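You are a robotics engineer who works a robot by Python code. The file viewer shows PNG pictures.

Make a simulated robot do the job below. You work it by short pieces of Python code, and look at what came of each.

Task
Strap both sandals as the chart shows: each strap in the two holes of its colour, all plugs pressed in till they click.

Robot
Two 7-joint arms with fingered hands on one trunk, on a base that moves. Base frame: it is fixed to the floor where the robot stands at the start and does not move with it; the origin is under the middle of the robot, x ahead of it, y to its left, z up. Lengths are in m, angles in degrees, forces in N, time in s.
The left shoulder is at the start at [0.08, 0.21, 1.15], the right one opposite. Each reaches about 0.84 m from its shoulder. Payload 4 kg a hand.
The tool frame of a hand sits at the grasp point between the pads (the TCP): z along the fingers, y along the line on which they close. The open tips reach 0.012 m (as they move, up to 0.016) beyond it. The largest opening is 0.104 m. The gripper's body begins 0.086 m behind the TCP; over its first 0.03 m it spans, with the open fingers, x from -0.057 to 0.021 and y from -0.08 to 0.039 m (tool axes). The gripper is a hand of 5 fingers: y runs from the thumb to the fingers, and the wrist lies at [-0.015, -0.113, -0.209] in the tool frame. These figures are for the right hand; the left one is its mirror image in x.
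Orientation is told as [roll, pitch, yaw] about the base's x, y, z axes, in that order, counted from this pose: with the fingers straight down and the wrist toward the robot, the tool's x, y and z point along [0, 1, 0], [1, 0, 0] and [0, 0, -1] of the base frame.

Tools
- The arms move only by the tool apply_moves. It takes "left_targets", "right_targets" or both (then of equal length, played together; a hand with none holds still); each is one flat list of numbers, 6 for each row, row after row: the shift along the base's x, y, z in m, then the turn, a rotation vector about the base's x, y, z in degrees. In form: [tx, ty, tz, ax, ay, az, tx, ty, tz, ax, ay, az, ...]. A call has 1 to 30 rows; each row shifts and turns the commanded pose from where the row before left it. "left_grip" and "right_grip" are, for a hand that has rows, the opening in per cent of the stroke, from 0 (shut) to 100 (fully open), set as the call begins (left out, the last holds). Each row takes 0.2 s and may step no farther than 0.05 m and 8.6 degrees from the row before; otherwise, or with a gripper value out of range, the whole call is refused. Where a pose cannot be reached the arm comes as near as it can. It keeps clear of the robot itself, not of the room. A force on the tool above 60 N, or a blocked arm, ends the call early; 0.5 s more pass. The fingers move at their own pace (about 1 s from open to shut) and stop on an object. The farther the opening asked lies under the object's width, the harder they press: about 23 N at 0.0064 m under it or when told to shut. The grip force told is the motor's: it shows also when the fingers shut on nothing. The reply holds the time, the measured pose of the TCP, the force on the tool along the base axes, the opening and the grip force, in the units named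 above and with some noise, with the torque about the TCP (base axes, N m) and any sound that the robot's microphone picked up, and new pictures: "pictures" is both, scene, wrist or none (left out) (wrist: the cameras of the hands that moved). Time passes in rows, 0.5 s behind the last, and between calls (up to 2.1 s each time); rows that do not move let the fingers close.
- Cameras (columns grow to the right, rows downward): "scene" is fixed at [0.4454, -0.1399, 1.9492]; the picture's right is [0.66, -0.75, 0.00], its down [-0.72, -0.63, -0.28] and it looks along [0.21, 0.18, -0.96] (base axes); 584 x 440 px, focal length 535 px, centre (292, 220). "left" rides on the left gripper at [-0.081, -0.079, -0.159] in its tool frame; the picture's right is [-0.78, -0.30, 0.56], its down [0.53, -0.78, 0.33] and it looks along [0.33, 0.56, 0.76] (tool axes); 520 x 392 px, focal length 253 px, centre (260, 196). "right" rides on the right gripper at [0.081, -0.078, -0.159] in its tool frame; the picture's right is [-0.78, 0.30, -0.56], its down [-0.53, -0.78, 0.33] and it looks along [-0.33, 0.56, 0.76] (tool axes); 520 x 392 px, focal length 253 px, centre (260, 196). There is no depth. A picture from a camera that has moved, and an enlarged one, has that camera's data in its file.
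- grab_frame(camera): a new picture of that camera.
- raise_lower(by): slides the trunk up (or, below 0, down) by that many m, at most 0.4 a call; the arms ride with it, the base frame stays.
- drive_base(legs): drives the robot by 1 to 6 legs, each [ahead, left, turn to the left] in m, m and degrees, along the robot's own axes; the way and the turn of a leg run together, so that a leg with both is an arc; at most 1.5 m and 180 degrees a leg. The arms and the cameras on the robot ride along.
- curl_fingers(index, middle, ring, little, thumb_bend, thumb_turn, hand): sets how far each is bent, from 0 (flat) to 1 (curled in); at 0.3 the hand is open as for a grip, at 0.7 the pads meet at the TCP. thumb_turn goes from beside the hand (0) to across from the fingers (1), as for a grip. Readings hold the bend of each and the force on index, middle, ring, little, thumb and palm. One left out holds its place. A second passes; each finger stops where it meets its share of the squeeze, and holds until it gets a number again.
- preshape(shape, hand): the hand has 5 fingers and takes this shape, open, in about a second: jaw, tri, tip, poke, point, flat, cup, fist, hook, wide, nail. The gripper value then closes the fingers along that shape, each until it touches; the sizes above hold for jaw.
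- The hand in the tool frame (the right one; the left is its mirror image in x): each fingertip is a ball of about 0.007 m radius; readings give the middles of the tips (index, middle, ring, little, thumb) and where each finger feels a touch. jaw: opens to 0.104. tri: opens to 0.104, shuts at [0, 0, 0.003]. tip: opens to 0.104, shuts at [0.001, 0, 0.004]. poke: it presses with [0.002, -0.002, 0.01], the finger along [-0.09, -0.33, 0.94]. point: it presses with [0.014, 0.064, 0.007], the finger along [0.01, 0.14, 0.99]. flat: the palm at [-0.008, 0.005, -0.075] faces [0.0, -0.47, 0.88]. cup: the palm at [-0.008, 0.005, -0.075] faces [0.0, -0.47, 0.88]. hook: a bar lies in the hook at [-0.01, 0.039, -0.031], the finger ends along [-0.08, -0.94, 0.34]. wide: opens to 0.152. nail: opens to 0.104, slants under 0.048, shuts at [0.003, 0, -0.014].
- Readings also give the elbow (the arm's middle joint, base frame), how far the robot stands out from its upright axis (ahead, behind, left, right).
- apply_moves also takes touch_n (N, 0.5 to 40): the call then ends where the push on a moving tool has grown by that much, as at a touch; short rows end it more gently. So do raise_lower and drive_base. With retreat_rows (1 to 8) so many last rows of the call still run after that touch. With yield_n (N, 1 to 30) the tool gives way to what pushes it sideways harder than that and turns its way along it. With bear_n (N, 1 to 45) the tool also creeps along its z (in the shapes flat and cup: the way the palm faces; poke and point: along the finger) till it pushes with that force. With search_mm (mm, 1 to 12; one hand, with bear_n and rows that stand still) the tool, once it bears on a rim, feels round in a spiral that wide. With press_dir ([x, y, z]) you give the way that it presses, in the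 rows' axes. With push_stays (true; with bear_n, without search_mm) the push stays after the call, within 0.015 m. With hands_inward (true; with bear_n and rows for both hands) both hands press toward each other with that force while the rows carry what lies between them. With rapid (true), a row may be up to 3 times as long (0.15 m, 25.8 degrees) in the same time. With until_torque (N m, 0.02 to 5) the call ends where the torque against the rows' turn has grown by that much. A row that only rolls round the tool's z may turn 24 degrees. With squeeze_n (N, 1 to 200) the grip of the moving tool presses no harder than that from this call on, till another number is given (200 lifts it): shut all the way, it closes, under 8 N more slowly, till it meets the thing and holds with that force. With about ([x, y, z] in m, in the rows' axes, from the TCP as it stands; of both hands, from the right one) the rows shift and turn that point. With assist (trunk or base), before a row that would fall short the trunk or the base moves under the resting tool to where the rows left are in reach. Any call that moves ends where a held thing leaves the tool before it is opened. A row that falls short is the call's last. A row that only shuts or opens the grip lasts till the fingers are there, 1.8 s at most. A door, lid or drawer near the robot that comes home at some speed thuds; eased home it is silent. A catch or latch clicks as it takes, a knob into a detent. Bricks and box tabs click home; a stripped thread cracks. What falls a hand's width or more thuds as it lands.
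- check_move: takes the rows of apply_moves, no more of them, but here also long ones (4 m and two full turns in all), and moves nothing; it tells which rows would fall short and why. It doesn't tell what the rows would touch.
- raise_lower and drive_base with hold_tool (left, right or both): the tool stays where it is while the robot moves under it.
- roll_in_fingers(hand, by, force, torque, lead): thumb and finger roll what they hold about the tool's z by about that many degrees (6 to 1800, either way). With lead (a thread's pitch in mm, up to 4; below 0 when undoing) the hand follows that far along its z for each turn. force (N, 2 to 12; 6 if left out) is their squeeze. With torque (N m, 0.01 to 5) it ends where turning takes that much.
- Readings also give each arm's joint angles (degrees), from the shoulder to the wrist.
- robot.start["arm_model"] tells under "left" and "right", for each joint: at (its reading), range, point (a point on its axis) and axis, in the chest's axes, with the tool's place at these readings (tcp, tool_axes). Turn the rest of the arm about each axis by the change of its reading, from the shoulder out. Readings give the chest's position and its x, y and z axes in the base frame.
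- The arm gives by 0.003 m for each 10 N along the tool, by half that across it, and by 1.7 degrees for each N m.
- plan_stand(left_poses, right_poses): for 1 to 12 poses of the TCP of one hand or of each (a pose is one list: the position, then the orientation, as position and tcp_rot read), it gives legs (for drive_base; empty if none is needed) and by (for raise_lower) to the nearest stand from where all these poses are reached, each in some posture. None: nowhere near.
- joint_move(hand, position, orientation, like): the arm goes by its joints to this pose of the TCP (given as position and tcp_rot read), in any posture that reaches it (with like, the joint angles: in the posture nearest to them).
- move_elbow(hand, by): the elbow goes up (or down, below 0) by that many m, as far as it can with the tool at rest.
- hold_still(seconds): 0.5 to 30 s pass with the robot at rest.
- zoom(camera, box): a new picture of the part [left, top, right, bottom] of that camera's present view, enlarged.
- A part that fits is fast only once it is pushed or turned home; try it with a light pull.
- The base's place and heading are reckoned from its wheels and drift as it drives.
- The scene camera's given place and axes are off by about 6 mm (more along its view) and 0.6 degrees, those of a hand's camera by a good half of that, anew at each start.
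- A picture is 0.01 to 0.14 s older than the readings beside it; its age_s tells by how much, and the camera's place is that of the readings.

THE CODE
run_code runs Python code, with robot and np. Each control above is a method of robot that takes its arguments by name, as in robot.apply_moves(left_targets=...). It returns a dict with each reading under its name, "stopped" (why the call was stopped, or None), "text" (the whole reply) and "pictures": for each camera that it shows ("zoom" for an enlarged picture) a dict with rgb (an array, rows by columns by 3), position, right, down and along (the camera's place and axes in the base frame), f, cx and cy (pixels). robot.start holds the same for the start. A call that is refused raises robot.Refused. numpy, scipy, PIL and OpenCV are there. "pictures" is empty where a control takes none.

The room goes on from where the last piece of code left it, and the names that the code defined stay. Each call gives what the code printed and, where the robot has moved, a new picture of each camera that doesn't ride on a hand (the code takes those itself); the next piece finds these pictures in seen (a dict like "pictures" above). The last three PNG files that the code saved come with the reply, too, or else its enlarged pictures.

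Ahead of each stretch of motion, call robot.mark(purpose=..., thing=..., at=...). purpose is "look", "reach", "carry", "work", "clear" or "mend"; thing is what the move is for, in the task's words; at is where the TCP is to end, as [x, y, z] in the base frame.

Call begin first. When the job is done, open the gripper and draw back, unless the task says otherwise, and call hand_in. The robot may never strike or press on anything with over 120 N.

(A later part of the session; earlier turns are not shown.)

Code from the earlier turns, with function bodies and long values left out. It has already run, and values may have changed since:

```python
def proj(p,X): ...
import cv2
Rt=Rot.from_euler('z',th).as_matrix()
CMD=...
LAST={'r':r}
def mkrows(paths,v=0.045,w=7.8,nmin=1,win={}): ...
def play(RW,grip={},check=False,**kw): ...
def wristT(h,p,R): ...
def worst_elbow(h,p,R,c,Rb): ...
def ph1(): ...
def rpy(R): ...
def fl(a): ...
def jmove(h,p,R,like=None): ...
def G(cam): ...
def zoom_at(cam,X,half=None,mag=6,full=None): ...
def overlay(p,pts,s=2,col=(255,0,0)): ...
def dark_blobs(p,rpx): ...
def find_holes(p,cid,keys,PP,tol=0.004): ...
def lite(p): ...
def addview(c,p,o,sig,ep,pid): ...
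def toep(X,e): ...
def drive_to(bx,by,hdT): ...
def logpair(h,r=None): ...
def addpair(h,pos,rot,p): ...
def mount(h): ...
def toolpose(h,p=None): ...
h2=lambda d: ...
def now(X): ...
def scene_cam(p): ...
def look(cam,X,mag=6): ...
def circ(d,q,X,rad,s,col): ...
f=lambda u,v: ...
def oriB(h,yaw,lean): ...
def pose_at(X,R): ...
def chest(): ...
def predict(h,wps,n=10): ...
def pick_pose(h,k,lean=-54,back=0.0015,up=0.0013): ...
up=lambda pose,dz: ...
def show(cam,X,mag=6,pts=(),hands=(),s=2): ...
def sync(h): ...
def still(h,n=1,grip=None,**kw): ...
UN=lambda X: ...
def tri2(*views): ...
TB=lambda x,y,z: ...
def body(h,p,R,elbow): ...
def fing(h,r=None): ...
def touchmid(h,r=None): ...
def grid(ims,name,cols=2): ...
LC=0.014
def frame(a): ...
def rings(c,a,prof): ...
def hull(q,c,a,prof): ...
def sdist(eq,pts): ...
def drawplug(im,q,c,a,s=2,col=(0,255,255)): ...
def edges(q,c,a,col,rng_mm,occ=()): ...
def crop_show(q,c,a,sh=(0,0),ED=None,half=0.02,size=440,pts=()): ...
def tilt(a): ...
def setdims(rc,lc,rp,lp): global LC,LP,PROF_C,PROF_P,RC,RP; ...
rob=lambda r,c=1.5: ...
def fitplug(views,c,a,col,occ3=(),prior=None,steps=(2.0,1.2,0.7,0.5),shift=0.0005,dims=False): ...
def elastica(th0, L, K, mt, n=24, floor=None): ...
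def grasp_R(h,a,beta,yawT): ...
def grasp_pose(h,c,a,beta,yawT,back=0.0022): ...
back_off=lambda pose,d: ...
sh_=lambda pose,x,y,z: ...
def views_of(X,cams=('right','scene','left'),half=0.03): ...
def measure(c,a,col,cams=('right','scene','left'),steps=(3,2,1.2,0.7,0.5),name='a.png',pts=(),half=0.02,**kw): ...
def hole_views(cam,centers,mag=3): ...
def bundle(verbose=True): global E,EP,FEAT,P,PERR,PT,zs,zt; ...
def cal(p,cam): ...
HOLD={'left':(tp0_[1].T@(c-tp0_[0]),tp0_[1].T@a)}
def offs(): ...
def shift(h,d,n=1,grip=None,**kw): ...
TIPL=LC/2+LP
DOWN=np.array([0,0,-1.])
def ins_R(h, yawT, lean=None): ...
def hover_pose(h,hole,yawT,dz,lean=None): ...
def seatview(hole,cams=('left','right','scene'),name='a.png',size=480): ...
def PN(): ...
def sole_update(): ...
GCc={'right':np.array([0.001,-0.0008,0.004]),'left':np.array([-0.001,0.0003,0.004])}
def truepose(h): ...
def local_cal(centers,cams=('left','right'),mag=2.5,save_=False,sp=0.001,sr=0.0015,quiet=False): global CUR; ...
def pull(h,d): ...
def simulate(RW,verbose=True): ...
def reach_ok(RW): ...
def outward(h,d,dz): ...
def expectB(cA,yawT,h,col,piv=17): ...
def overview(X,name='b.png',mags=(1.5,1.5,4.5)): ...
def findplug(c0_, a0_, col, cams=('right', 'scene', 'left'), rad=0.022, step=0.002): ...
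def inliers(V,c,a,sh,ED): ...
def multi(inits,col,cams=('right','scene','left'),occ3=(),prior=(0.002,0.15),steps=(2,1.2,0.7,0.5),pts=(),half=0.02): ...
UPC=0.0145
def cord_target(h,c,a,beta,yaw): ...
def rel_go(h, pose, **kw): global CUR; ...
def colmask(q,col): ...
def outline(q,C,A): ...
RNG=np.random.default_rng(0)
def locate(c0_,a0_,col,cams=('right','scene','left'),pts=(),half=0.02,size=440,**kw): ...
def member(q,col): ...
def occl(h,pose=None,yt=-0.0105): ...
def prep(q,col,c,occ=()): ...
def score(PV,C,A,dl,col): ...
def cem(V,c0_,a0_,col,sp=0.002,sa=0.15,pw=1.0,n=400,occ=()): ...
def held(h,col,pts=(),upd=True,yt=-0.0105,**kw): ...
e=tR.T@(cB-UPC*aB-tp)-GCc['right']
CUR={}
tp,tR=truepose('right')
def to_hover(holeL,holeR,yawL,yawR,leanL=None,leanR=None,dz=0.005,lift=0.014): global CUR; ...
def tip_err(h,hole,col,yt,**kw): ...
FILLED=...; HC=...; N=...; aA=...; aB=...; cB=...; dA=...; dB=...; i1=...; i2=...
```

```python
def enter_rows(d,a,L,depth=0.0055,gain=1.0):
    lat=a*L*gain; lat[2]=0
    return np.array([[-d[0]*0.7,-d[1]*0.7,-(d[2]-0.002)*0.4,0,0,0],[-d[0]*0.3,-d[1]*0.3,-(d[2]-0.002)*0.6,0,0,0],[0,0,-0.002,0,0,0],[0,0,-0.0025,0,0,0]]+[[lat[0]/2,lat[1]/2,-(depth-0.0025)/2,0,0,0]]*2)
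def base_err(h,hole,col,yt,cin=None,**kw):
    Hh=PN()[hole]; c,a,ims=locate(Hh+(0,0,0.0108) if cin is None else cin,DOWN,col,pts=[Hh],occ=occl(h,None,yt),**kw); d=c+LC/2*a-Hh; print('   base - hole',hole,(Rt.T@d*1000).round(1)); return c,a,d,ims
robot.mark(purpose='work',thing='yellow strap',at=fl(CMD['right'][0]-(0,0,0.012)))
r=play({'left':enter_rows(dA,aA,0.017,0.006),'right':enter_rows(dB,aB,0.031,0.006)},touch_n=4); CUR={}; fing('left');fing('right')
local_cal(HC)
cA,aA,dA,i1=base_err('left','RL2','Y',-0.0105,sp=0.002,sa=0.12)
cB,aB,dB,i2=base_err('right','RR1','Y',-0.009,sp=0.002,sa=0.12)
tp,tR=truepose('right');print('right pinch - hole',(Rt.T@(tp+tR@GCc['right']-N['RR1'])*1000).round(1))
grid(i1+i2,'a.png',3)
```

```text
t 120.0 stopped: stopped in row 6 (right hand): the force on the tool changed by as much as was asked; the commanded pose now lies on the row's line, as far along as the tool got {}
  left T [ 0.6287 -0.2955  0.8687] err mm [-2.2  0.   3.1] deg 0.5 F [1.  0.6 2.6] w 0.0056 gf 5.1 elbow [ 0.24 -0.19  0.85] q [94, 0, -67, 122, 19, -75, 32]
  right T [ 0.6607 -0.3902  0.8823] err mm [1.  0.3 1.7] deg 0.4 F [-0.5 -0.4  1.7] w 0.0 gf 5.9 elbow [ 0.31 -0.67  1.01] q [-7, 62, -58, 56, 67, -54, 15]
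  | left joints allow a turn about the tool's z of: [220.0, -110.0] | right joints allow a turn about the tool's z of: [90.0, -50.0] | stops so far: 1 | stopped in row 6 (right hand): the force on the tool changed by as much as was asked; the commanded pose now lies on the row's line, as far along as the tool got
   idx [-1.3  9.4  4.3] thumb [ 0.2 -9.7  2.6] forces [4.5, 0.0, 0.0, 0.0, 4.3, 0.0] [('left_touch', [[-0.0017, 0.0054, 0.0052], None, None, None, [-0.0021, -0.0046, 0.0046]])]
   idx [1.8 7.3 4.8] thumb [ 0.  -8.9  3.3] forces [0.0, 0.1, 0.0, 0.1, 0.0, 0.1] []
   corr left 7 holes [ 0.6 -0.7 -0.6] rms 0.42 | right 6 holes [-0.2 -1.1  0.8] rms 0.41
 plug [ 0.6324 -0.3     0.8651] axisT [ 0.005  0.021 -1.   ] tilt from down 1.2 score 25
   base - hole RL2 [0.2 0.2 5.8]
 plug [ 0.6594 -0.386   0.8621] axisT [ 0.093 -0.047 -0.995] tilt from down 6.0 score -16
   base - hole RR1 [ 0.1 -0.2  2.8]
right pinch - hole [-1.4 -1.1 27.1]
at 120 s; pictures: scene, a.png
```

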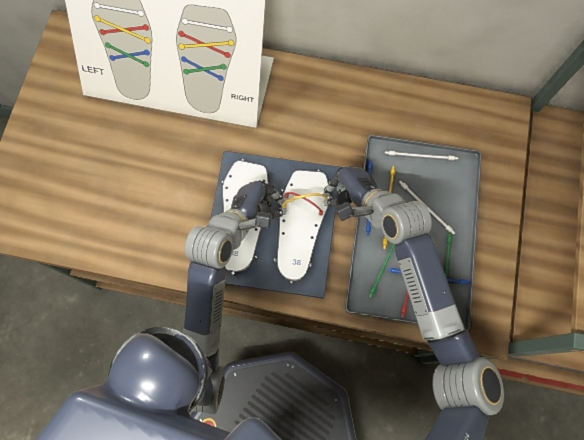

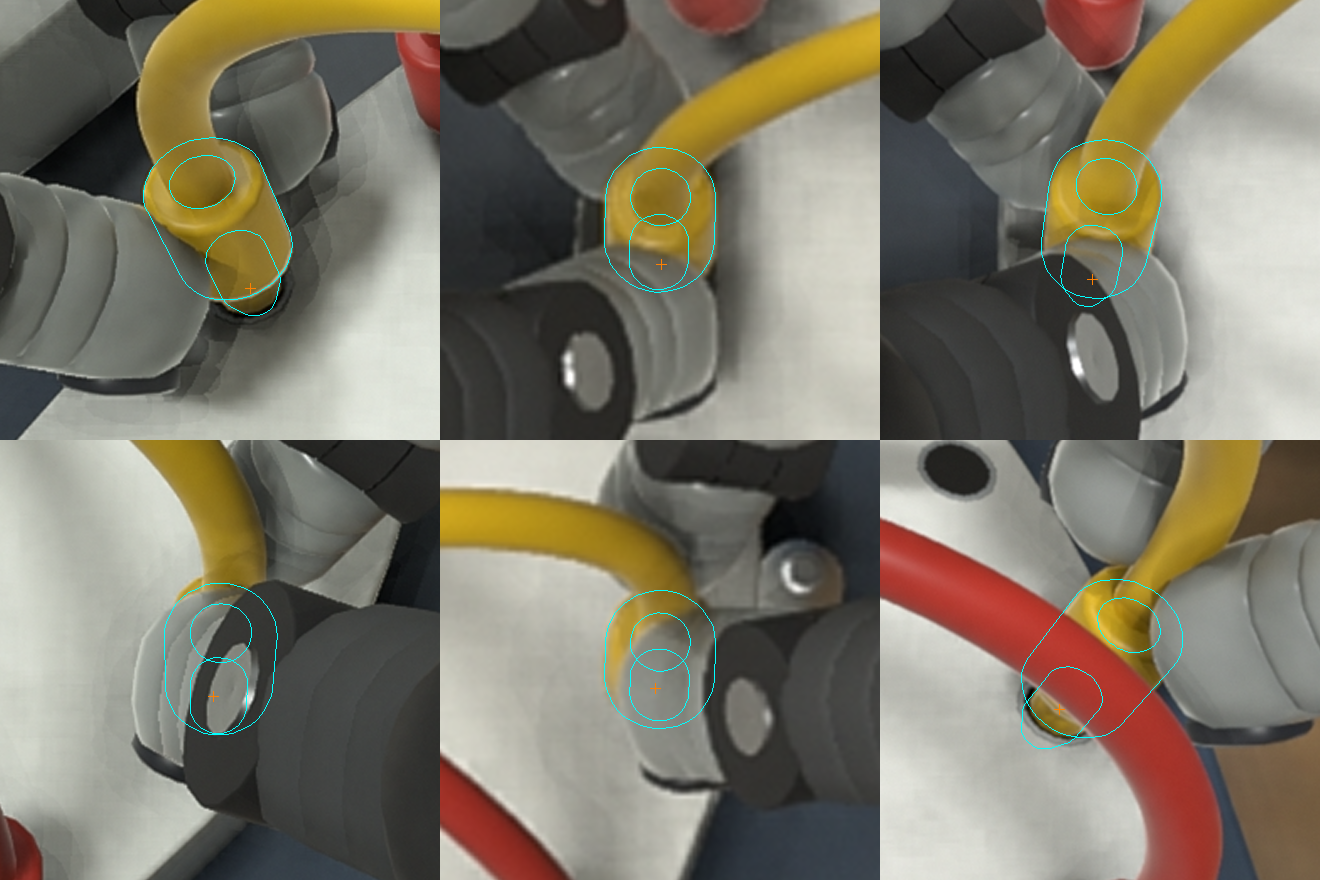

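```python
import inspect
for k in ['PINCH','GC','GCc','UPC','HOLD','TIPL','LC','LEN','MOVED','FILLED','HC','SOLE','CID','C0','EP','park_r']:
    print(k,globals().get(k))
print({k:(Rt.T@v).round(4).tolist() for k,v in PN().items()})
import time
```

```text
PINCH [ 0.     -0.0006  0.0035]
GC {'right': array([0.0003, 0.    , 0.0036]), 'left': array([-0.0003,  0.    ,  0.0036])}
GCc {'right': array([ 0.001 , -0.0008,  0.004 ]), 'left': array([-0.001 ,  0.0003,  0.004 ])}
UPC 0.0145
HOLD {'left': (array([-0.00198176,  0.00063924,  0.00606173]), array([ 0.61183024, -0.00585363,  0.79096744])), 'right': (array([-0.00591201, -0.00071393,  0.01829182]), array([-0.55070244, -0.06831875,  0.83190106]))}
TIPL 0.0163
LC 0.014
LEN {'R': 0.1465, 'B': 0.148, 'W': 0.136, 'Y': 0.164, 'G': 0.166}
MOVED {'R1a': array([ 1.04229617, -0.12962553,  0.83021139]), 'R1b': array([ 0.9379788 , -0.23264967,  0.83021139]), 'W2a': array([ 0.92089774, -0.06343619,  0.83021139]), 'W2b': array([ 0.90667352, -0.19868171,  0.83021139])}
FILLED {'RR1', 'RL2', 'RR2', 'RL1'}
HC [array([0.67093598, 0.08243869, 0.85232246]), array([0.70967871, 0.02372403, 0.85232246]), array([0.78495394, 0.06241169, 0.85232246])]
SOLE {'L': array([-1.65810717e-05,  6.86191762e-05, -3.74447378e-04]), 'R': array([-0.00024646, -0.00083   , -0.00333866])}
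CID {'scene': 's', 'left': 'l', 'right': 'r'}
C0 [0.7 0.  0. ]
EP [array([0., 0., 0.]), array([-0.00307293,  0.002957  ,  0.00224471])]
park_r (array([ 0.87075065, -0.26113848,  1.15      ]), array([[-0.69330678,  0.19659962,  0.69330678],
       [ 0.13901692,  0.98048386, -0.13901692],
       [-0.70710678,  0.        , -0.70710678]]))
{'LL0': [0.6885, -0.1711, 0.8523], 'LL1': [0.6604, -0.1679, 0.8523], 'LL2': [0.6324, -0.1737, 0.8523], 'LL3': [0.6043, -0.1801, 0.8523], 'LL4': [0.5763, -0.1848, 0.8523], 'LR0': [0.6883, -0.2464, 0.8523], 'LR1': [0.6603, -0.2531, 0.8523], 'LR2': [0.6322, -0.2538, 0.8523], 'LR3': [0.6042, -0.2505, 0.8523], 'LR4': [0.5762, -0.2472, 0.8523], 'RL0': [0.6883, -0.3079, 0.8523], 'RL1': [0.6602, -0.301, 0.8523], 'RL2': [0.6322, -0.3001, 0.8523], 'RL3': [0.6041, -0.3033, 0.8523], 'RL4': [0.576, -0.3063, 0.8523], 'RR0': [0.6879, -0.3831, 0.8523], 'RR1': [0.6599, -0.3862, 0.8523], 'RR2': [0.6319, -0.3802, 0.8523], 'RR3': [0.6038, -0.3736, 0.8523], 'RR4': [0.5758, -0.3687, 0.8523], 'W1a': [0.8061, -0.5236, 0.8297], 'W1b': [0.814, -0.6592, 0.8294], 'W2a': [0.7308, -0.5587, 0.8302], 'W2b': [0.6442, -0.6636, 0.8302], 'R1a': [0.7954, -0.681, 0.8302], 'R1b': [0.6516, -0.7092, 0.8302], 'B1a': [0.7667, -0.4783, 0.8295], 'B1b': [0.6195, -0.4883, 0.8294], 'Y1a': [0.7594, -0.5295, 0.8294], 'Y1b': [0.5953, -0.528, 0.8293], 'G1a': [0.6445, -0.5633, 0.8293], 'G1b': [0.4865, -0.5128, 0.8295], 'R2a': [0.598, -0.6059, 0.8295], 'R2b': [0.4544, -0.5826, 0.8295], 'Y2a': [0.6252, -0.6374, 0.8295], 'Y2b': [0.4618, -0.6343, 0.8296], 'G2a': [0.6211, -0.6672, 0.8296], 'G2b': [0.4554, -0.665, 0.8295], 'B2a': [0.5337, -0.5542, 0.8288], 'B2b': [0.5315, -0.7015, 0.8307]}
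at 120 s; pictures: none, as the robot has not moved
```

```python
CUR={}
local_cal(HC); sole_update()
cL,aL,dL,i1=base_err('left','RL2','Y',-0.0105)
cR,aR,dR_,i2=base_err('right','RR1','Y',-0.009)
grid(i1+i2,'a.png',3)
overview((PN()['RL2']+PN()['RR1'])/2)
for h in CMD:
    tp,tR=truepose(h); print(h,'pinch - hole',(Rt.T@(tp+tR@GCc[h]-PN()['RL2' if h=='left' else 'RR1'])*1000).round(1))
print(offs())
```

```text
corr left 7 holes [ 0.6 -0.7 -0.6] rms 0.42 | right 6 holes [-0.2 -1.1  0.8] rms 0.41
   soles {'L': [-0.0, 0.1, np.float64(-0.06), 3], 'R': [-0.7, -0.5, np.float64(-0.15), 5]}
 plug [ 0.6324 -0.3001  0.8651] axisT [ 0.009  0.018 -1.   ] tilt from down 1.2 score 26
   base - hole RL2 [0.4 0.2 5.8]
 plug [ 0.6593 -0.3861  0.8621] axisT [ 0.096 -0.052 -0.994] tilt from down 6.3 score -16
   base - hole RR1 [ 0.2 -0.3  2.8]
left pinch - hole [-0.8  2.  13.2]
right pinch - hole [-1.3 -1.1 27.1]
{'left': [-1.1, 1.2, 1.5], 'right': [-0.9, -0.3, 2.0]}
at 120 s; pictures: a.png, b.png
```

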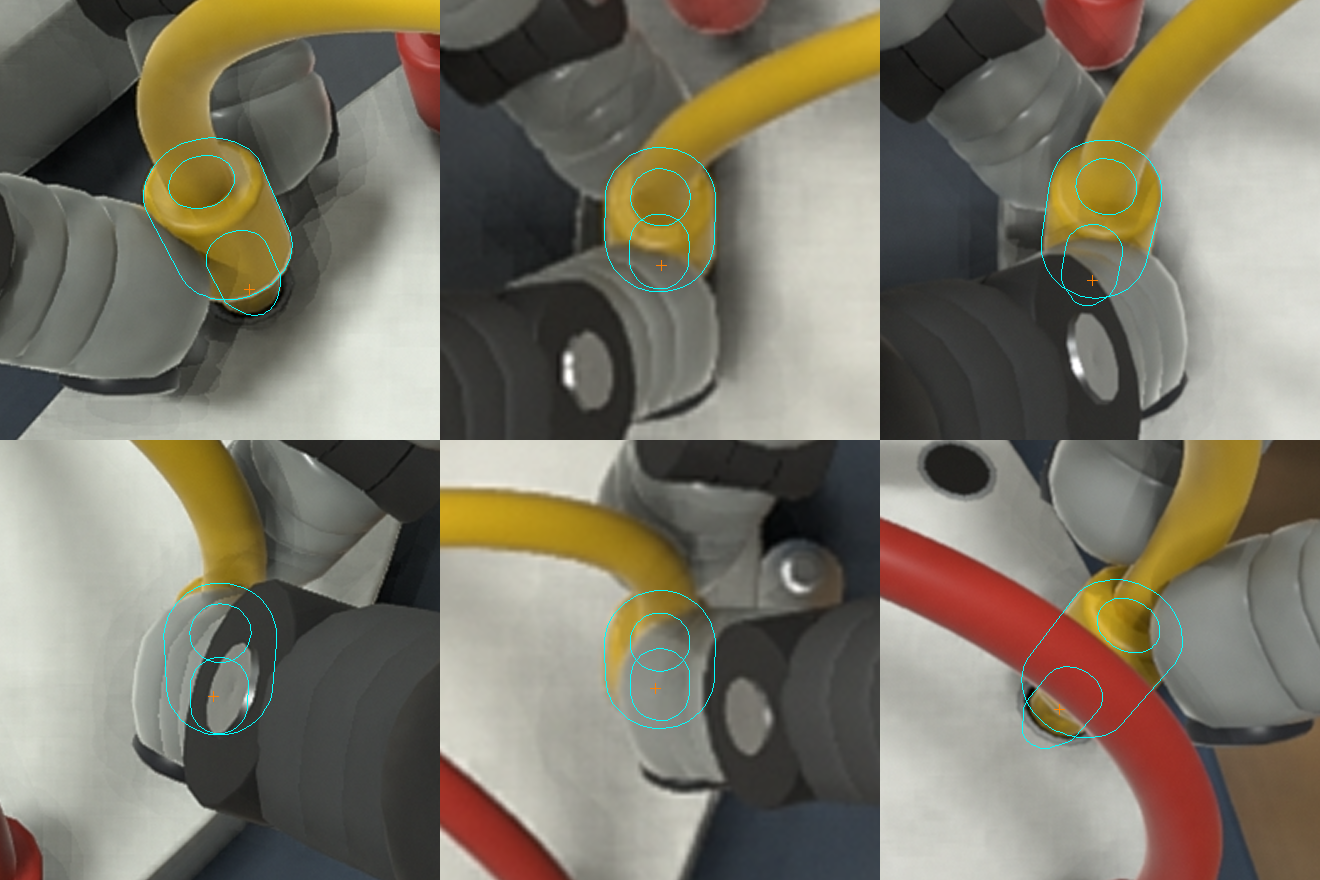

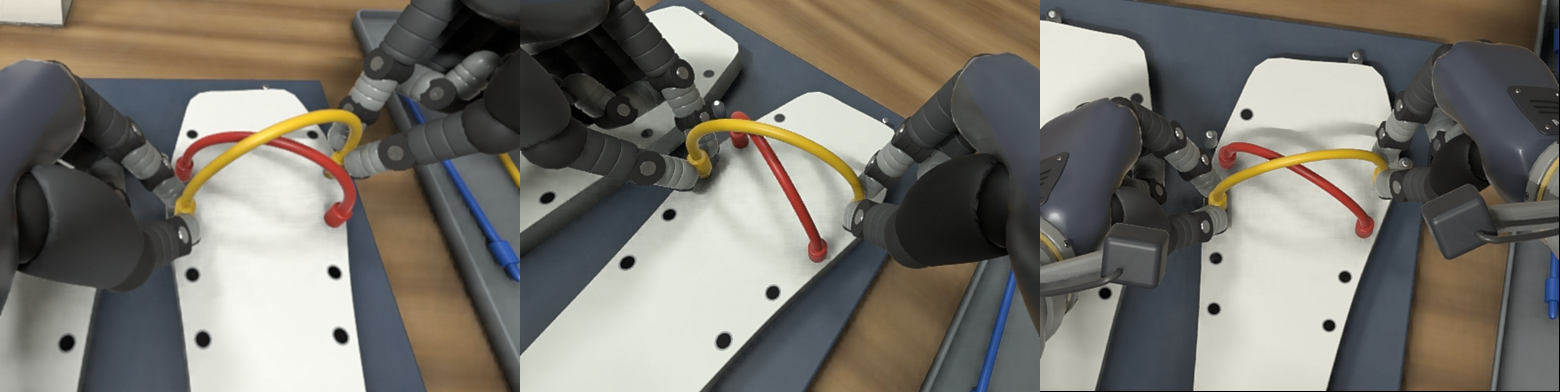

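```python
def press(h,hole,n=6,lat=None,tn=20):
    global CUR
    tp,tR=truepose(h); Hh=PN()[hole]; d=tp+tR@GCc[h]-Hh; print('   pinch - hole',(Rt.T@d*1000).round(1))
    if lat is not None: d=d-lat
    robot.mark(purpose='work',thing='press the plug home in its hole',at=fl(tp-(d[0],d[1],d[2]-0.019)))
    rows=np.array([[-d[0]*0.7,-d[1]*0.7,-0.001,0,0,0],[-d[0]*0.3,-d[1]*0.3,-0.002,0,0,0]]+[[0,0,-0.002,0,0,0]]*(n-1)+[[0]*6],float)
    r=play({h:rows},touch_n=tn); CUR={}; fing(h)
    tp,tR=truepose(h); print('   pinch - hole',(Rt.T@(tp+tR@GCc[h]-Hh)*1000).round(1)); return r
r=press('right','RR1')
local_cal(HC); seatview('RR1')
```

```text
pinch - hole [-1.3 -1.1 27.1]
t 121.8 stopped: None {}
  right T [ 0.6619 -0.3872  0.8784] err mm [ 0.9  2.1 10.8] deg 1.1 F [-1.  -1.  16.5] w 0.0 gf 5.1 elbow [ 0.31 -0.66  1.  ] q [-8, 62, -57, 55, 68, -53, 14]
  | right joints allow a turn about the tool's z of: [90.0, -50.0] | stops so far: 1
   idx [1.4 7.1 4.5] thumb [ 1.5 -9.3  3.8] forces [0.1, 0.0, 0.1, 0.0, 3.5, 0.0] [('right_touch', [None, None, None, None, [-0.0004, -0.0061, 0.0078]])]
   pinch - hole [ 0.8  2.1 24.3]
   corr left 7 holes [0.  0.5 0.4] rms 0.33 | right 6 holes [0.3 0.4 0.9] rms 0.35
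at 122 s; pictures: scene, a.png
```

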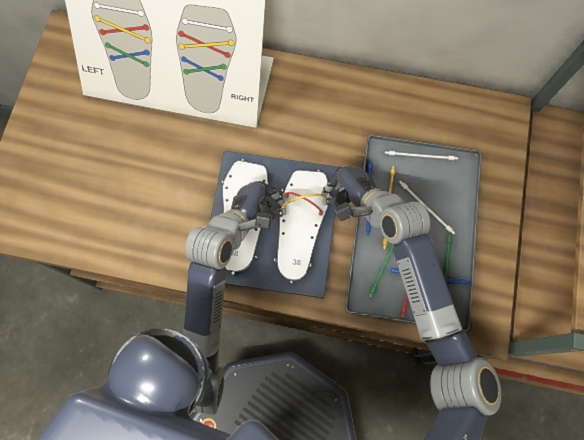

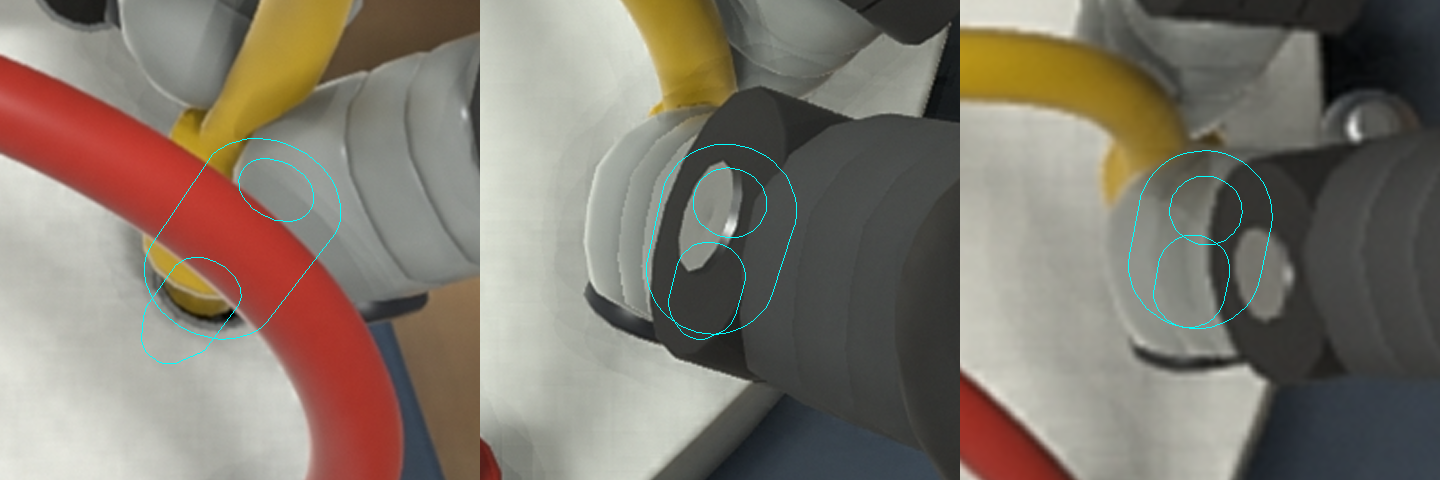

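```python
Hh=PN()['RR1']
a0=np.array(TB(-0.05,-0.25,-1));a0/=np.linalg.norm(a0)
c,a,ims=locate(Hh-a0*0.011,a0,'Y',pts=[Hh],occ=occl('right',None,-0.009),size=520)
print((Rt.T@(c+LC/2*a-Hh)*1000).round(1),(Rt.T@(c-LC/2*a-Hh)*1000).round(1))
grid(ims,'a.png',3)
tp,tR=truepose('right'); f=np.array(LAST['r']['right_fingertips'])
for i in (0,4): print((Rt.T@(tp+tR@f[i]-Hh)*1000).round(1))
print((Rt.T@(tp+tR@np.array(LAST['r']['right_touch'][4])-Hh)*1000).round(1))
```

```text
plug [ 0.6615 -0.3842  0.8624] axisT [ 0.055 -0.225 -0.973] tilt from down 13.4 score -13
[2.  0.4 3.3] [ 1.2  3.5 16.9]
[ 8.7  4.4 23.5]
[-7.1 -0.1 23.4]
[-3.9  1.  19.2]
at 122 s; pictures: a.png
```

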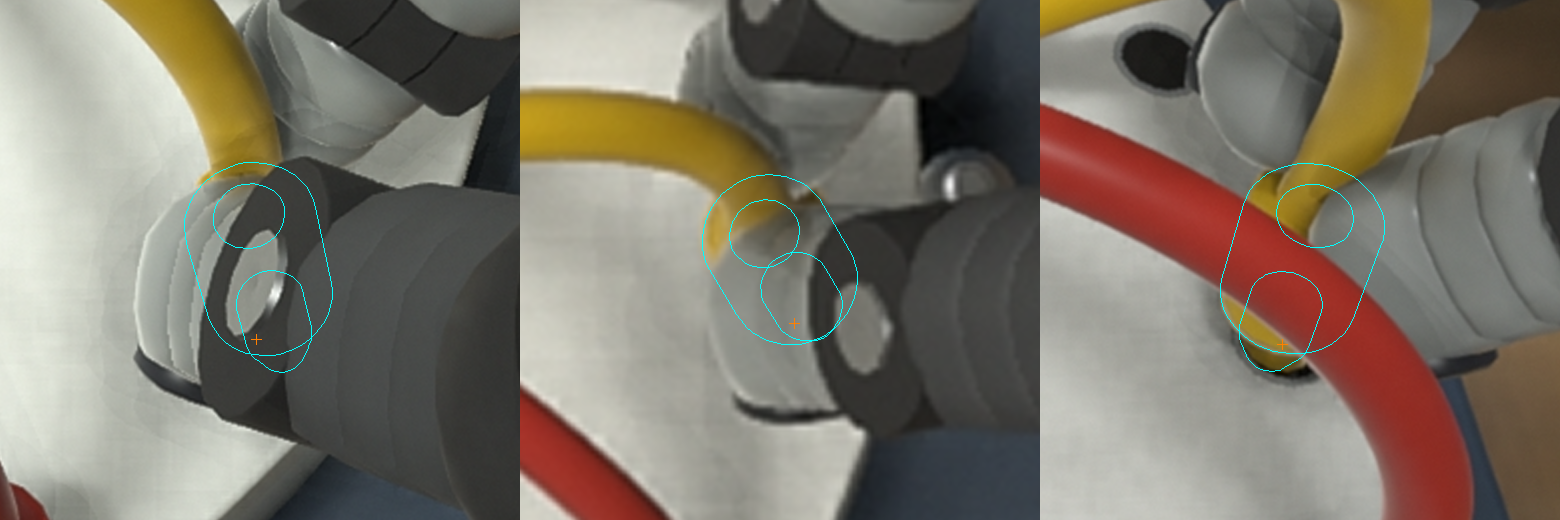

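```python
robot.mark(purpose='work',thing='press the yellow plug home in its hole',at=fl(tp+TB(-0.0005,-0.003,-0.005)))
rows=np.array([np.r_[TB(-0.0003,-0.0018,-0.0005),0,0,0],np.r_[TB(-0.0003,-0.0014,-0.001),0,0,0],np.r_[TB(0,0,-0.0015),0,0,0],np.zeros(6)])
r=play({'right':rows},touch_n=7); CUR={}; fing('right')
tp,tR=truepose('right'); print('   pinch - hole',(Rt.T@(tp+tR@GCc['right']-Hh)*1000).round(1))
local_cal(HC); seatview('RR1')
```

```text
t 123.2 stopped: None {'heard': 'snap'}
  right T [ 0.6618 -0.392   0.8739] err mm [1.3 0.6 9.3] deg 1.0 F [-0.9 -1.  13.7] w 0.0 gf 6.1 elbow [ 0.31 -0.67  1.  ] q [-7, 61, -57, 55, 68, -53, 13]
  | right joints allow a turn about the tool's z of: [90.0, -50.0] | heard: snap | stops so far: 1
   idx [0.4 6.  5.6] thumb [ 1.5 -9.3  3.8] forces [0.0, 0.1, 0.0, 0.0, 0.2, 0.1] []
   pinch - hole [-0.4 -2.3 20.6]
   corr left 6 holes [0.  0.5 0.4] rms 0.31 | right 6 holes [0.1 0.4 1.5] rms 0.45
at 123 s; pictures: scene, a.png
```

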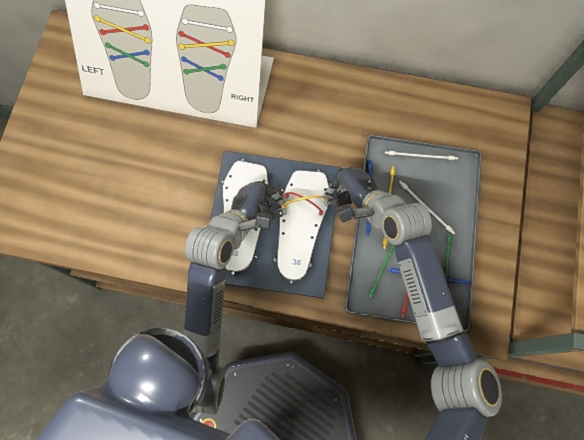

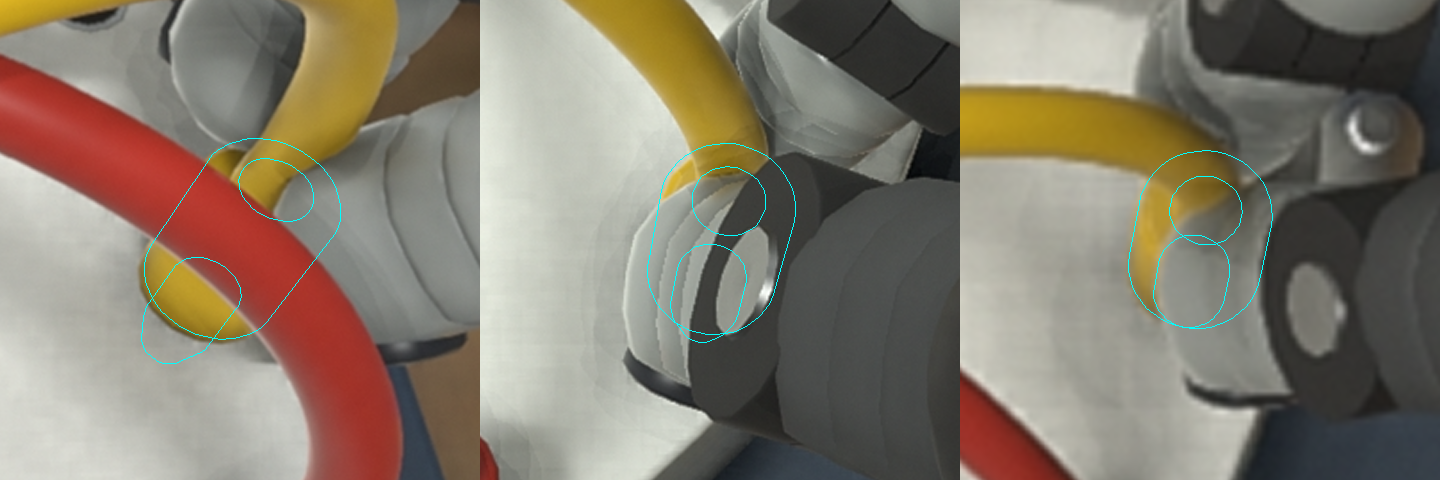

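```python
tp,tR=truepose('left')
robot.mark(purpose='work',thing='push the yellow plug into its hole',at=fl(tp+(0,0,-0.002)))
r=play({'left':np.array([[0,0,-0.0015,0,0,0],[0,0,-0.0012,0,0,0]])}); CUR={}; fing('left')
local_cal(HC)
cL,aL,dL,i1=base_err('left','RL2','Y',-0.0105); grid(i1,'a.png',3)
```

```text
t 123.9 stopped: None {}
  left T [ 0.6278 -0.2965  0.8676] err mm [-3.1 -0.9  4.7] deg 0.6 F [1.  0.1 5.3] w 0.0056 gf 5.3 elbow [ 0.24 -0.19  0.85] q [94, -1, -67, 122, 19, -74, 31]
  | left joints allow a turn about the tool's z of: [220.0, -110.0] | stops so far: 1
   idx [-1.3  9.4  4.3] thumb [ 0.2 -9.7  2.6] forces [5.3, 0.1, 0.0, 0.1, 4.3, 0.0] [('left_touch', [[-0.0024, 0.0047, 0.0047], None, None, None, [-0.002, -0.0042, 0.0037]])]
   corr left 6 holes [-0.2  0.7 -0.4] rms 0.30 | right 6 holes [0.2 0.4 1.5] rms 0.45
 plug [ 0.6314 -0.3008  0.8647] axisT [ 0.063  0.063 -0.996] tilt from down 5.1 score 21
   base - hole RL2 [-0.3 -0.3  5.4]
at 124 s; pictures: scene, a.png
```

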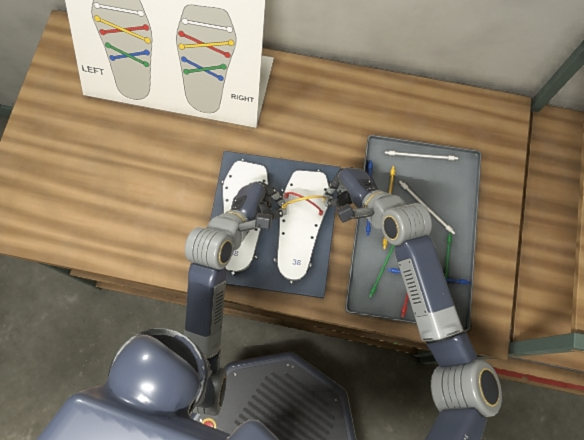

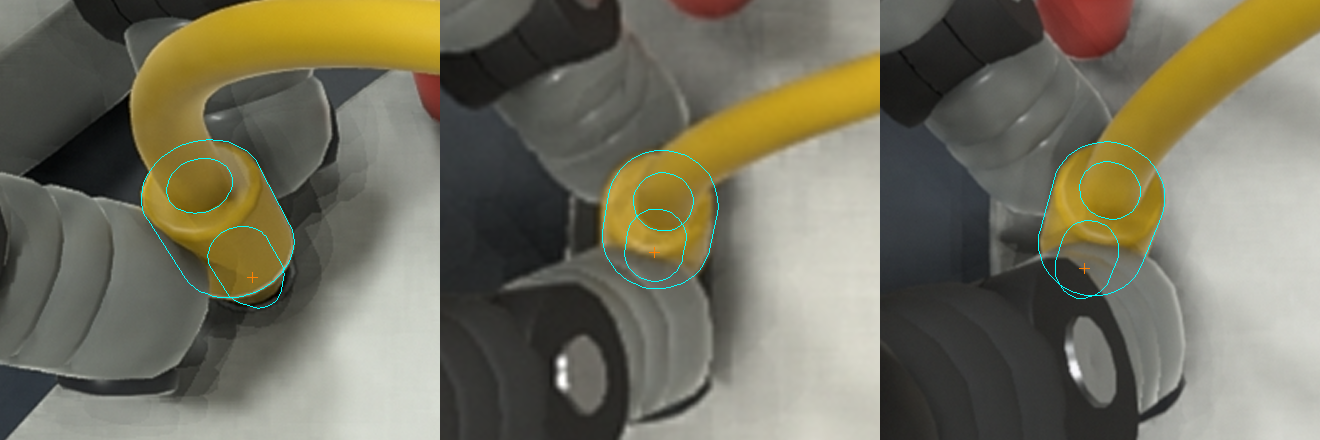

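```python
r=play({'left':np.array([np.r_[TB(0.0005,0.0005,-0.0015),0,0,0],np.r_[TB(0,0,-0.001),0,0,0]])}); CUR={}; fing('left')
local_cal(HC)
cL,aL,dL,i1=base_err('left','RL2','Y',-0.0105); grid(i1,'a.png',3)
tp,tR=truepose('left'); print((Rt.T@(tp+tR@GCc['left']-PN()['RL2'])*1000).round(1))
```

```text
t 124.6 stopped: None {}
  left T [ 0.629  -0.2957  0.8662] err mm [-2.5 -0.6  5.8] deg 0.6 F [1.8 1.3 5.5] w 0.0057 gf 4.9 elbow [ 0.24 -0.2   0.85] q [94, -2, -66, 121, 18, -74, 30]
  | left joints allow a turn about the tool's z of: [220.0, -110.0] | stops so far: 1
   idx [-1.3  9.4  4.3] thumb [-1.  -9.5  2.5] forces [6.2, 0.0, 0.1, 0.0, 4.0, 0.0] [('left_touch', [[-0.0022, 0.0048, 0.005], None, None, None, [-0.0031, -0.0043, 0.0041]])]
   corr left 6 holes [-0.1  0.4  0.2] rms 0.24 | right 6 holes [0.2 0.4 1.5] rms 0.44
 plug [ 0.6311 -0.3009  0.8638] axisT [ 0.091  0.06  -0.994] tilt from down 6.3 score 18
   base - hole RL2 [-0.4 -0.4  4.5]
[-2.6  1.9 10.2]
at 125 s; pictures: scene, a.png
```

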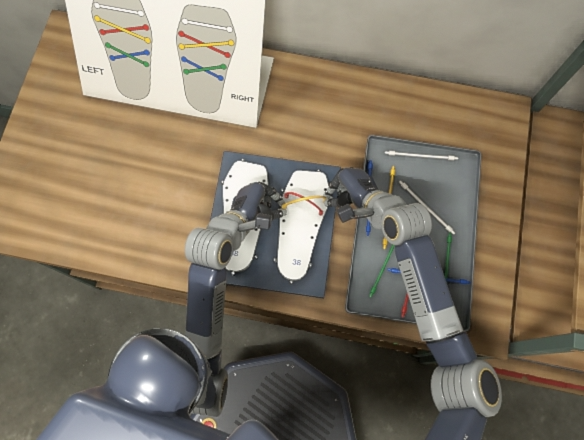

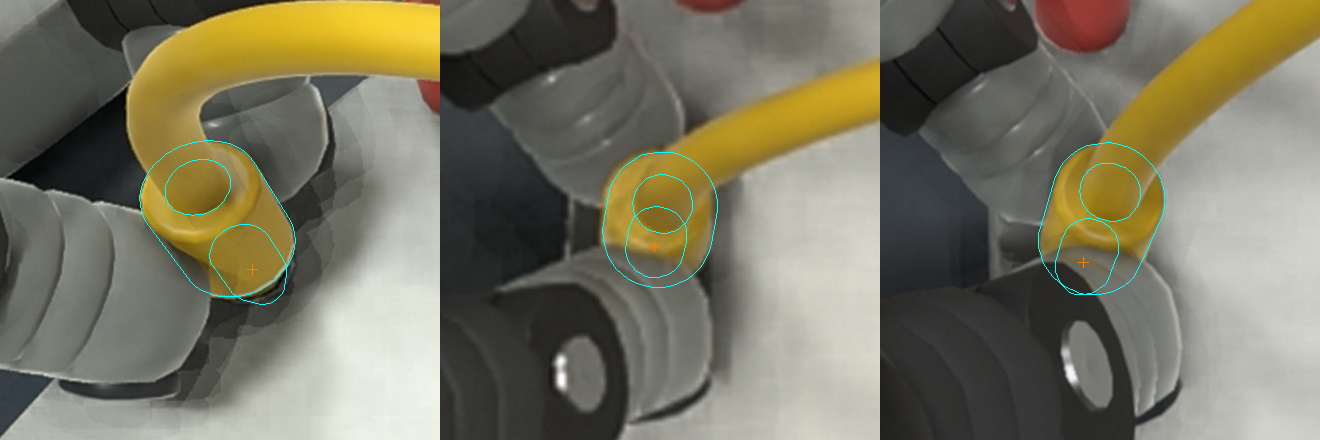

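```python
Hh=PN()['RL2']; d=Hh+TB(-0.0005,-0.003,0.026)-(tp+tR@GCc['left'])+(0,0,0.003)
robot.mark(purpose='reach',thing='yellow strap just above its plug',at=fl(tp+d))
rows=np.array([[0,0,0.003,0,0,0],np.r_[d[:2]*0.4,(d[2]-0.003)*0.45,0,0,0],np.r_[d[:2]*0.6,(d[2]-0.003)*0.55,0,0,0]])
r=play({'left':rows},{'left':14}); CUR={}; fing('left')
local_cal(HC)
cL,aL,dL,i1=base_err('left','RL2','Y',-0.015); grid(i1,'a.png',3)
tp,tR=truepose('left'); print('pinch-hole',(Rt.T@(tp+tR@GCc['left']-Hh)*1000).round(1),'cord-hole',(Rt.T@(cL-UPC*aL-Hh)*1000).round(1))
```

```text
t 126.3 stopped: None {}
  left T [ 0.6333 -0.3008  0.8826] err mm [-0.2 -0.8  3.3] deg 0.5 F [-0.9 -0.4  0.2] w 0.0153 gf 0.0 elbow [ 0.25 -0.16  0.86] q [87, 6, -65, 122, 20, -76, 39]
  | left joints allow a turn about the tool's z of: [220.0, -110.0] | stops so far: 1
   idx [-0.8 14.9  3.8] thumb [  0.9 -15.6   3.9] forces [0.1, 0.0, 0.0, 0.0, 0.0, 0.0] []
   corr left 6 holes [ 1.  -0.1 -0.2] rms 0.30 | right 7 holes [0.2 0.4 1.5] rms 0.43
 plug [ 0.6319 -0.3014  0.8634] axisT [ 0.037  0.124 -0.992] tilt from down 7.4 score 14
   base - hole RL2 [ 0.1 -0.4  4.1]
pinch-hole [ 2.2 -2.5 26.6] cord-hole [-0.7 -3.1 25.4]
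at 126 s; pictures: scene, a.png
```

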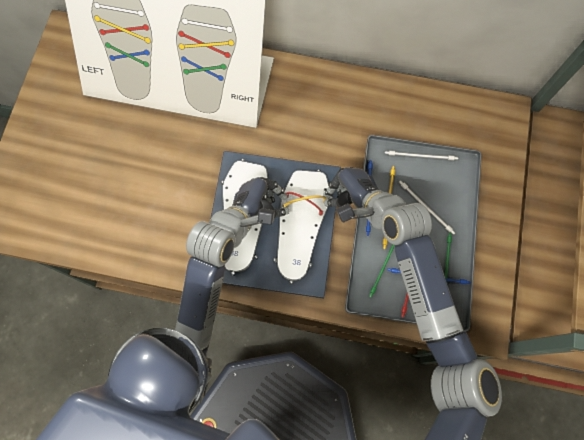

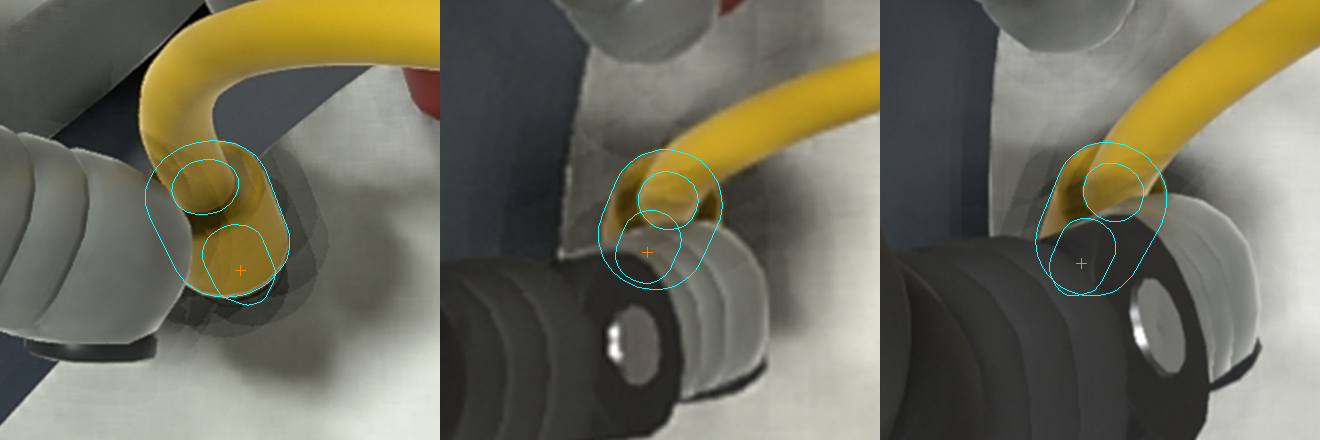

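```python
robot.mark(purpose='reach',thing='yellow strap just above its plug',at=fl(tp+TB(-0.0025,-0.0005,0)))
r=play({'left':np.array([np.r_[TB(-0.0025,-0.0005,0),0,0,0],np.zeros(6),np.zeros(6)])},{'left':0},squeeze_n=6); CUR={}; fing('left')
local_cal(HC)
cL,aL,dL,i1=base_err('left','RL2','Y',-0.009); grid(i1,'a.png',3)
tp,tR=truepose('left'); print('pinch-hole',(Rt.T@(tp+tR@GCc['left']-Hh)*1000).round(1),'cord-hole',(Rt.T@(cL-UPC*aL-Hh)*1000).round(1))
```

```text
t 127.4 stopped: None {}
  left T [ 0.6308 -0.3011  0.8822] err mm [-0.3 -0.7  2.9] deg 0.5 F [0.1 0.2 3.3] w 0.0 gf 6.3 elbow [ 0.25 -0.16  0.85] q [88, 5, -65, 123, 19, -76, 38]
  | left joints allow a turn about the tool's z of: [220.0, -110.0] | stops so far: 1
   idx [-0.8  8.1  5.6] thumb [-0.6 -9.1  5.1] forces [0.0, 0.0, 0.0, 0.0, 0.0, 0.0] []
   corr left 7 holes [-0.1 -0.1  0.3] rms 0.22 | right 7 holes [0.1 0.4 1.5] rms 0.43
 plug [ 0.6325 -0.301   0.8623] axisT [ 0.022  0.185 -0.982] tilt from down 10.8 score 6
   base - hole RL2 [0.6 0.4 3.1]
pinch-hole [-0.5 -2.9 27.5] cord-hole [ 0.1 -3.6 24.2]
at 127 s; pictures: scene, a.png
```

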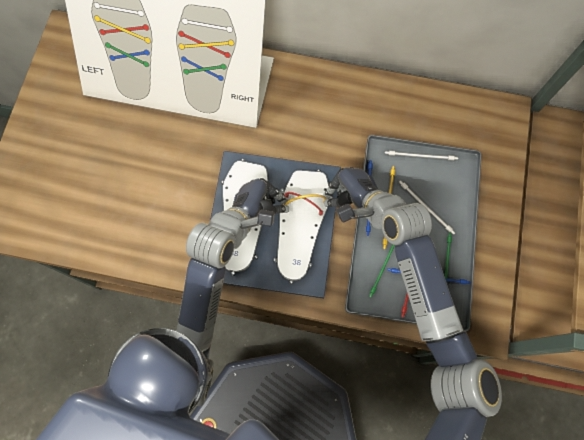

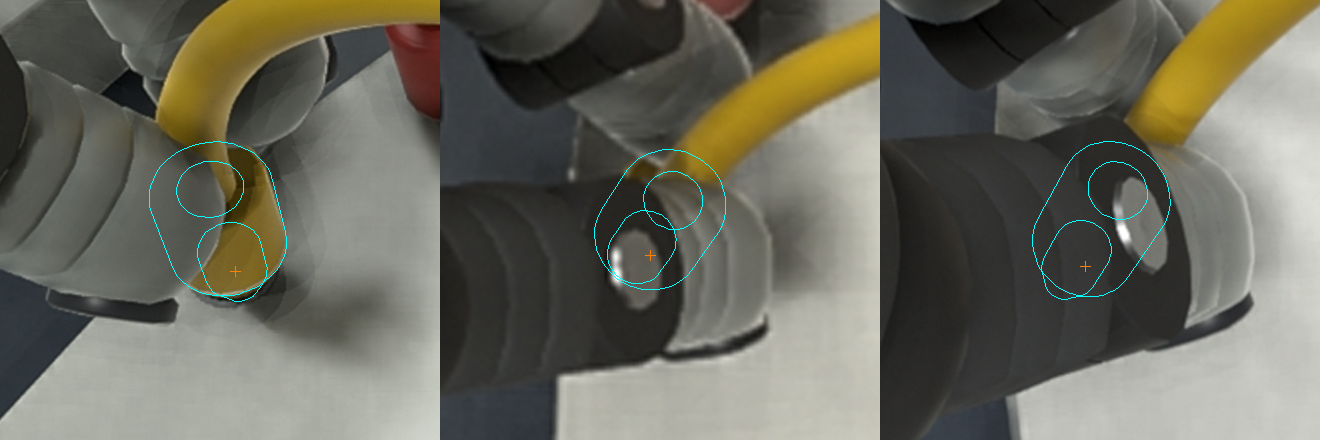

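```python
r=press('left','RL2',lat=TB(0,0.001,0))
local_cal(HC); seatview('RL2')
```

```text
pinch - hole [-0.5 -2.9 27.5]
t 129.2 stopped: None {'heard': 'snap'}
  left T [ 0.6295 -0.2968  0.8732] err mm [-1.9 -0.3  6.9] deg 0.8 F [ 1.7  0.1 12.1] w 0.0 gf 5.8 elbow [ 0.24 -0.18  0.85] q [89, 1, -63, 122, 20, -75, 33]
  | left joints allow a turn about the tool's z of: [220.0, -110.0] | heard: snap | stops so far: 1
   idx [-2.2  5.9  5.7] thumb [ -0.8 -10.5   5. ] forces [0.2, 0.0, 0.1, 0.1, 0.0, 0.0] []
   pinch - hole [-0.7  0.8 19.7]
   corr left 6 holes [-0.2  0.4  0.5] rms 0.21 | right 6 holes [0.1 0.4 1.4] rms 0.44
at 129 s; pictures: scene, a.png
```

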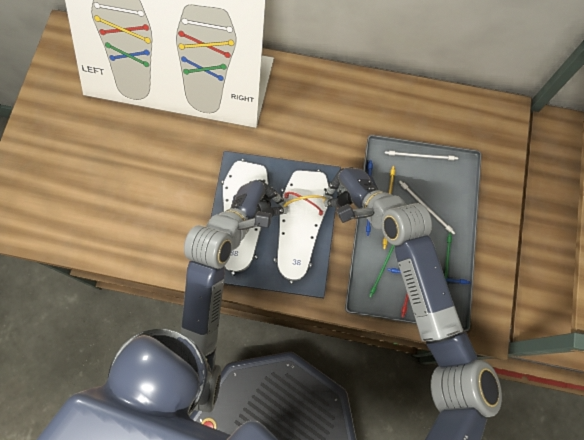

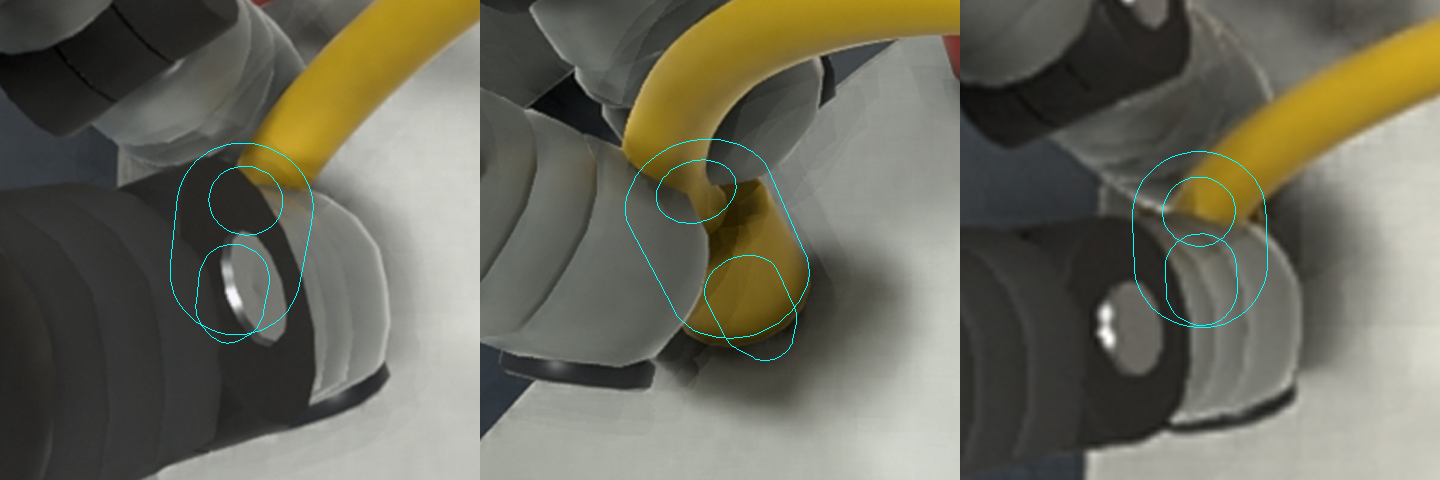

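```python
def pull2(dl,dr):
    global CUR
    robot.mark(purpose='work',thing='check the plugs with a light pull',at=fl(truepose('left')[0]+(0,0,0.005)))
    f=lambda d:np.array([[0,0,d*0.45,0,0,0],[0,0,d*0.35,0,0,0],[0,0,d*0.2,0,0,0]]+[[0]*6]*3,float)
    r=play({'left':f(dl),'right':f(dr)}); CUR={}
    print('   mean F',r.get('left_mean force'),r.get('right_mean force')); return r
r=pull2(0.0105,0.0115)
local_cal(HC)
for h,k in (('left','RL2'),('right','RR1')):
    tp,tR=truepose(h); print(h,'pinch-hole',(Rt.T@(tp+tR@GCc[h]-PN()[k])*1000).round(1))
grid(seatview('RL2',name=None,size=440)+seatview('RR1',name=None,size=440),'a.png',3)
```

```text
t 130.9 stopped: None {}
  left T [ 0.6316 -0.2976  0.8792] err mm [ 0.2 -1.1  2.4] deg 0.3 F [ 0.2 -0.6 -2. ] w 0.0 gf 5.9 elbow [ 0.25 -0.17  0.85] q [88, 4, -64, 122, 20, -76, 37]
  right T [ 0.6614 -0.3929  0.8781] err mm [ 0.9 -0.4  2. ] deg 0.3 F [ 0.4 -0.4  0.4] w 0.0 gf 2.9 elbow [ 0.31 -0.67  1.  ] q [-7, 62, -57, 56, 67, -54, 14]
  | left joints allow a turn about the tool's z of: [220.0, -110.0] | right joints allow a turn about the tool's z of: [90.0, -50.0] | stops so far: 1
   mean F [0.21, -0.55, -1.37] [-0.18, 0.01, 1.27]
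   corr left 7 holes [1.6 1.5 0.3] rms 0.84 | right 4 holes [0.3 0.1 1.6] rms 0.53
left pinch-hole [ 1.3  1.  22.9]
right pinch-hole [ 0.1 -2.4 21.6]
at 131 s; pictures: scene, a.png
```

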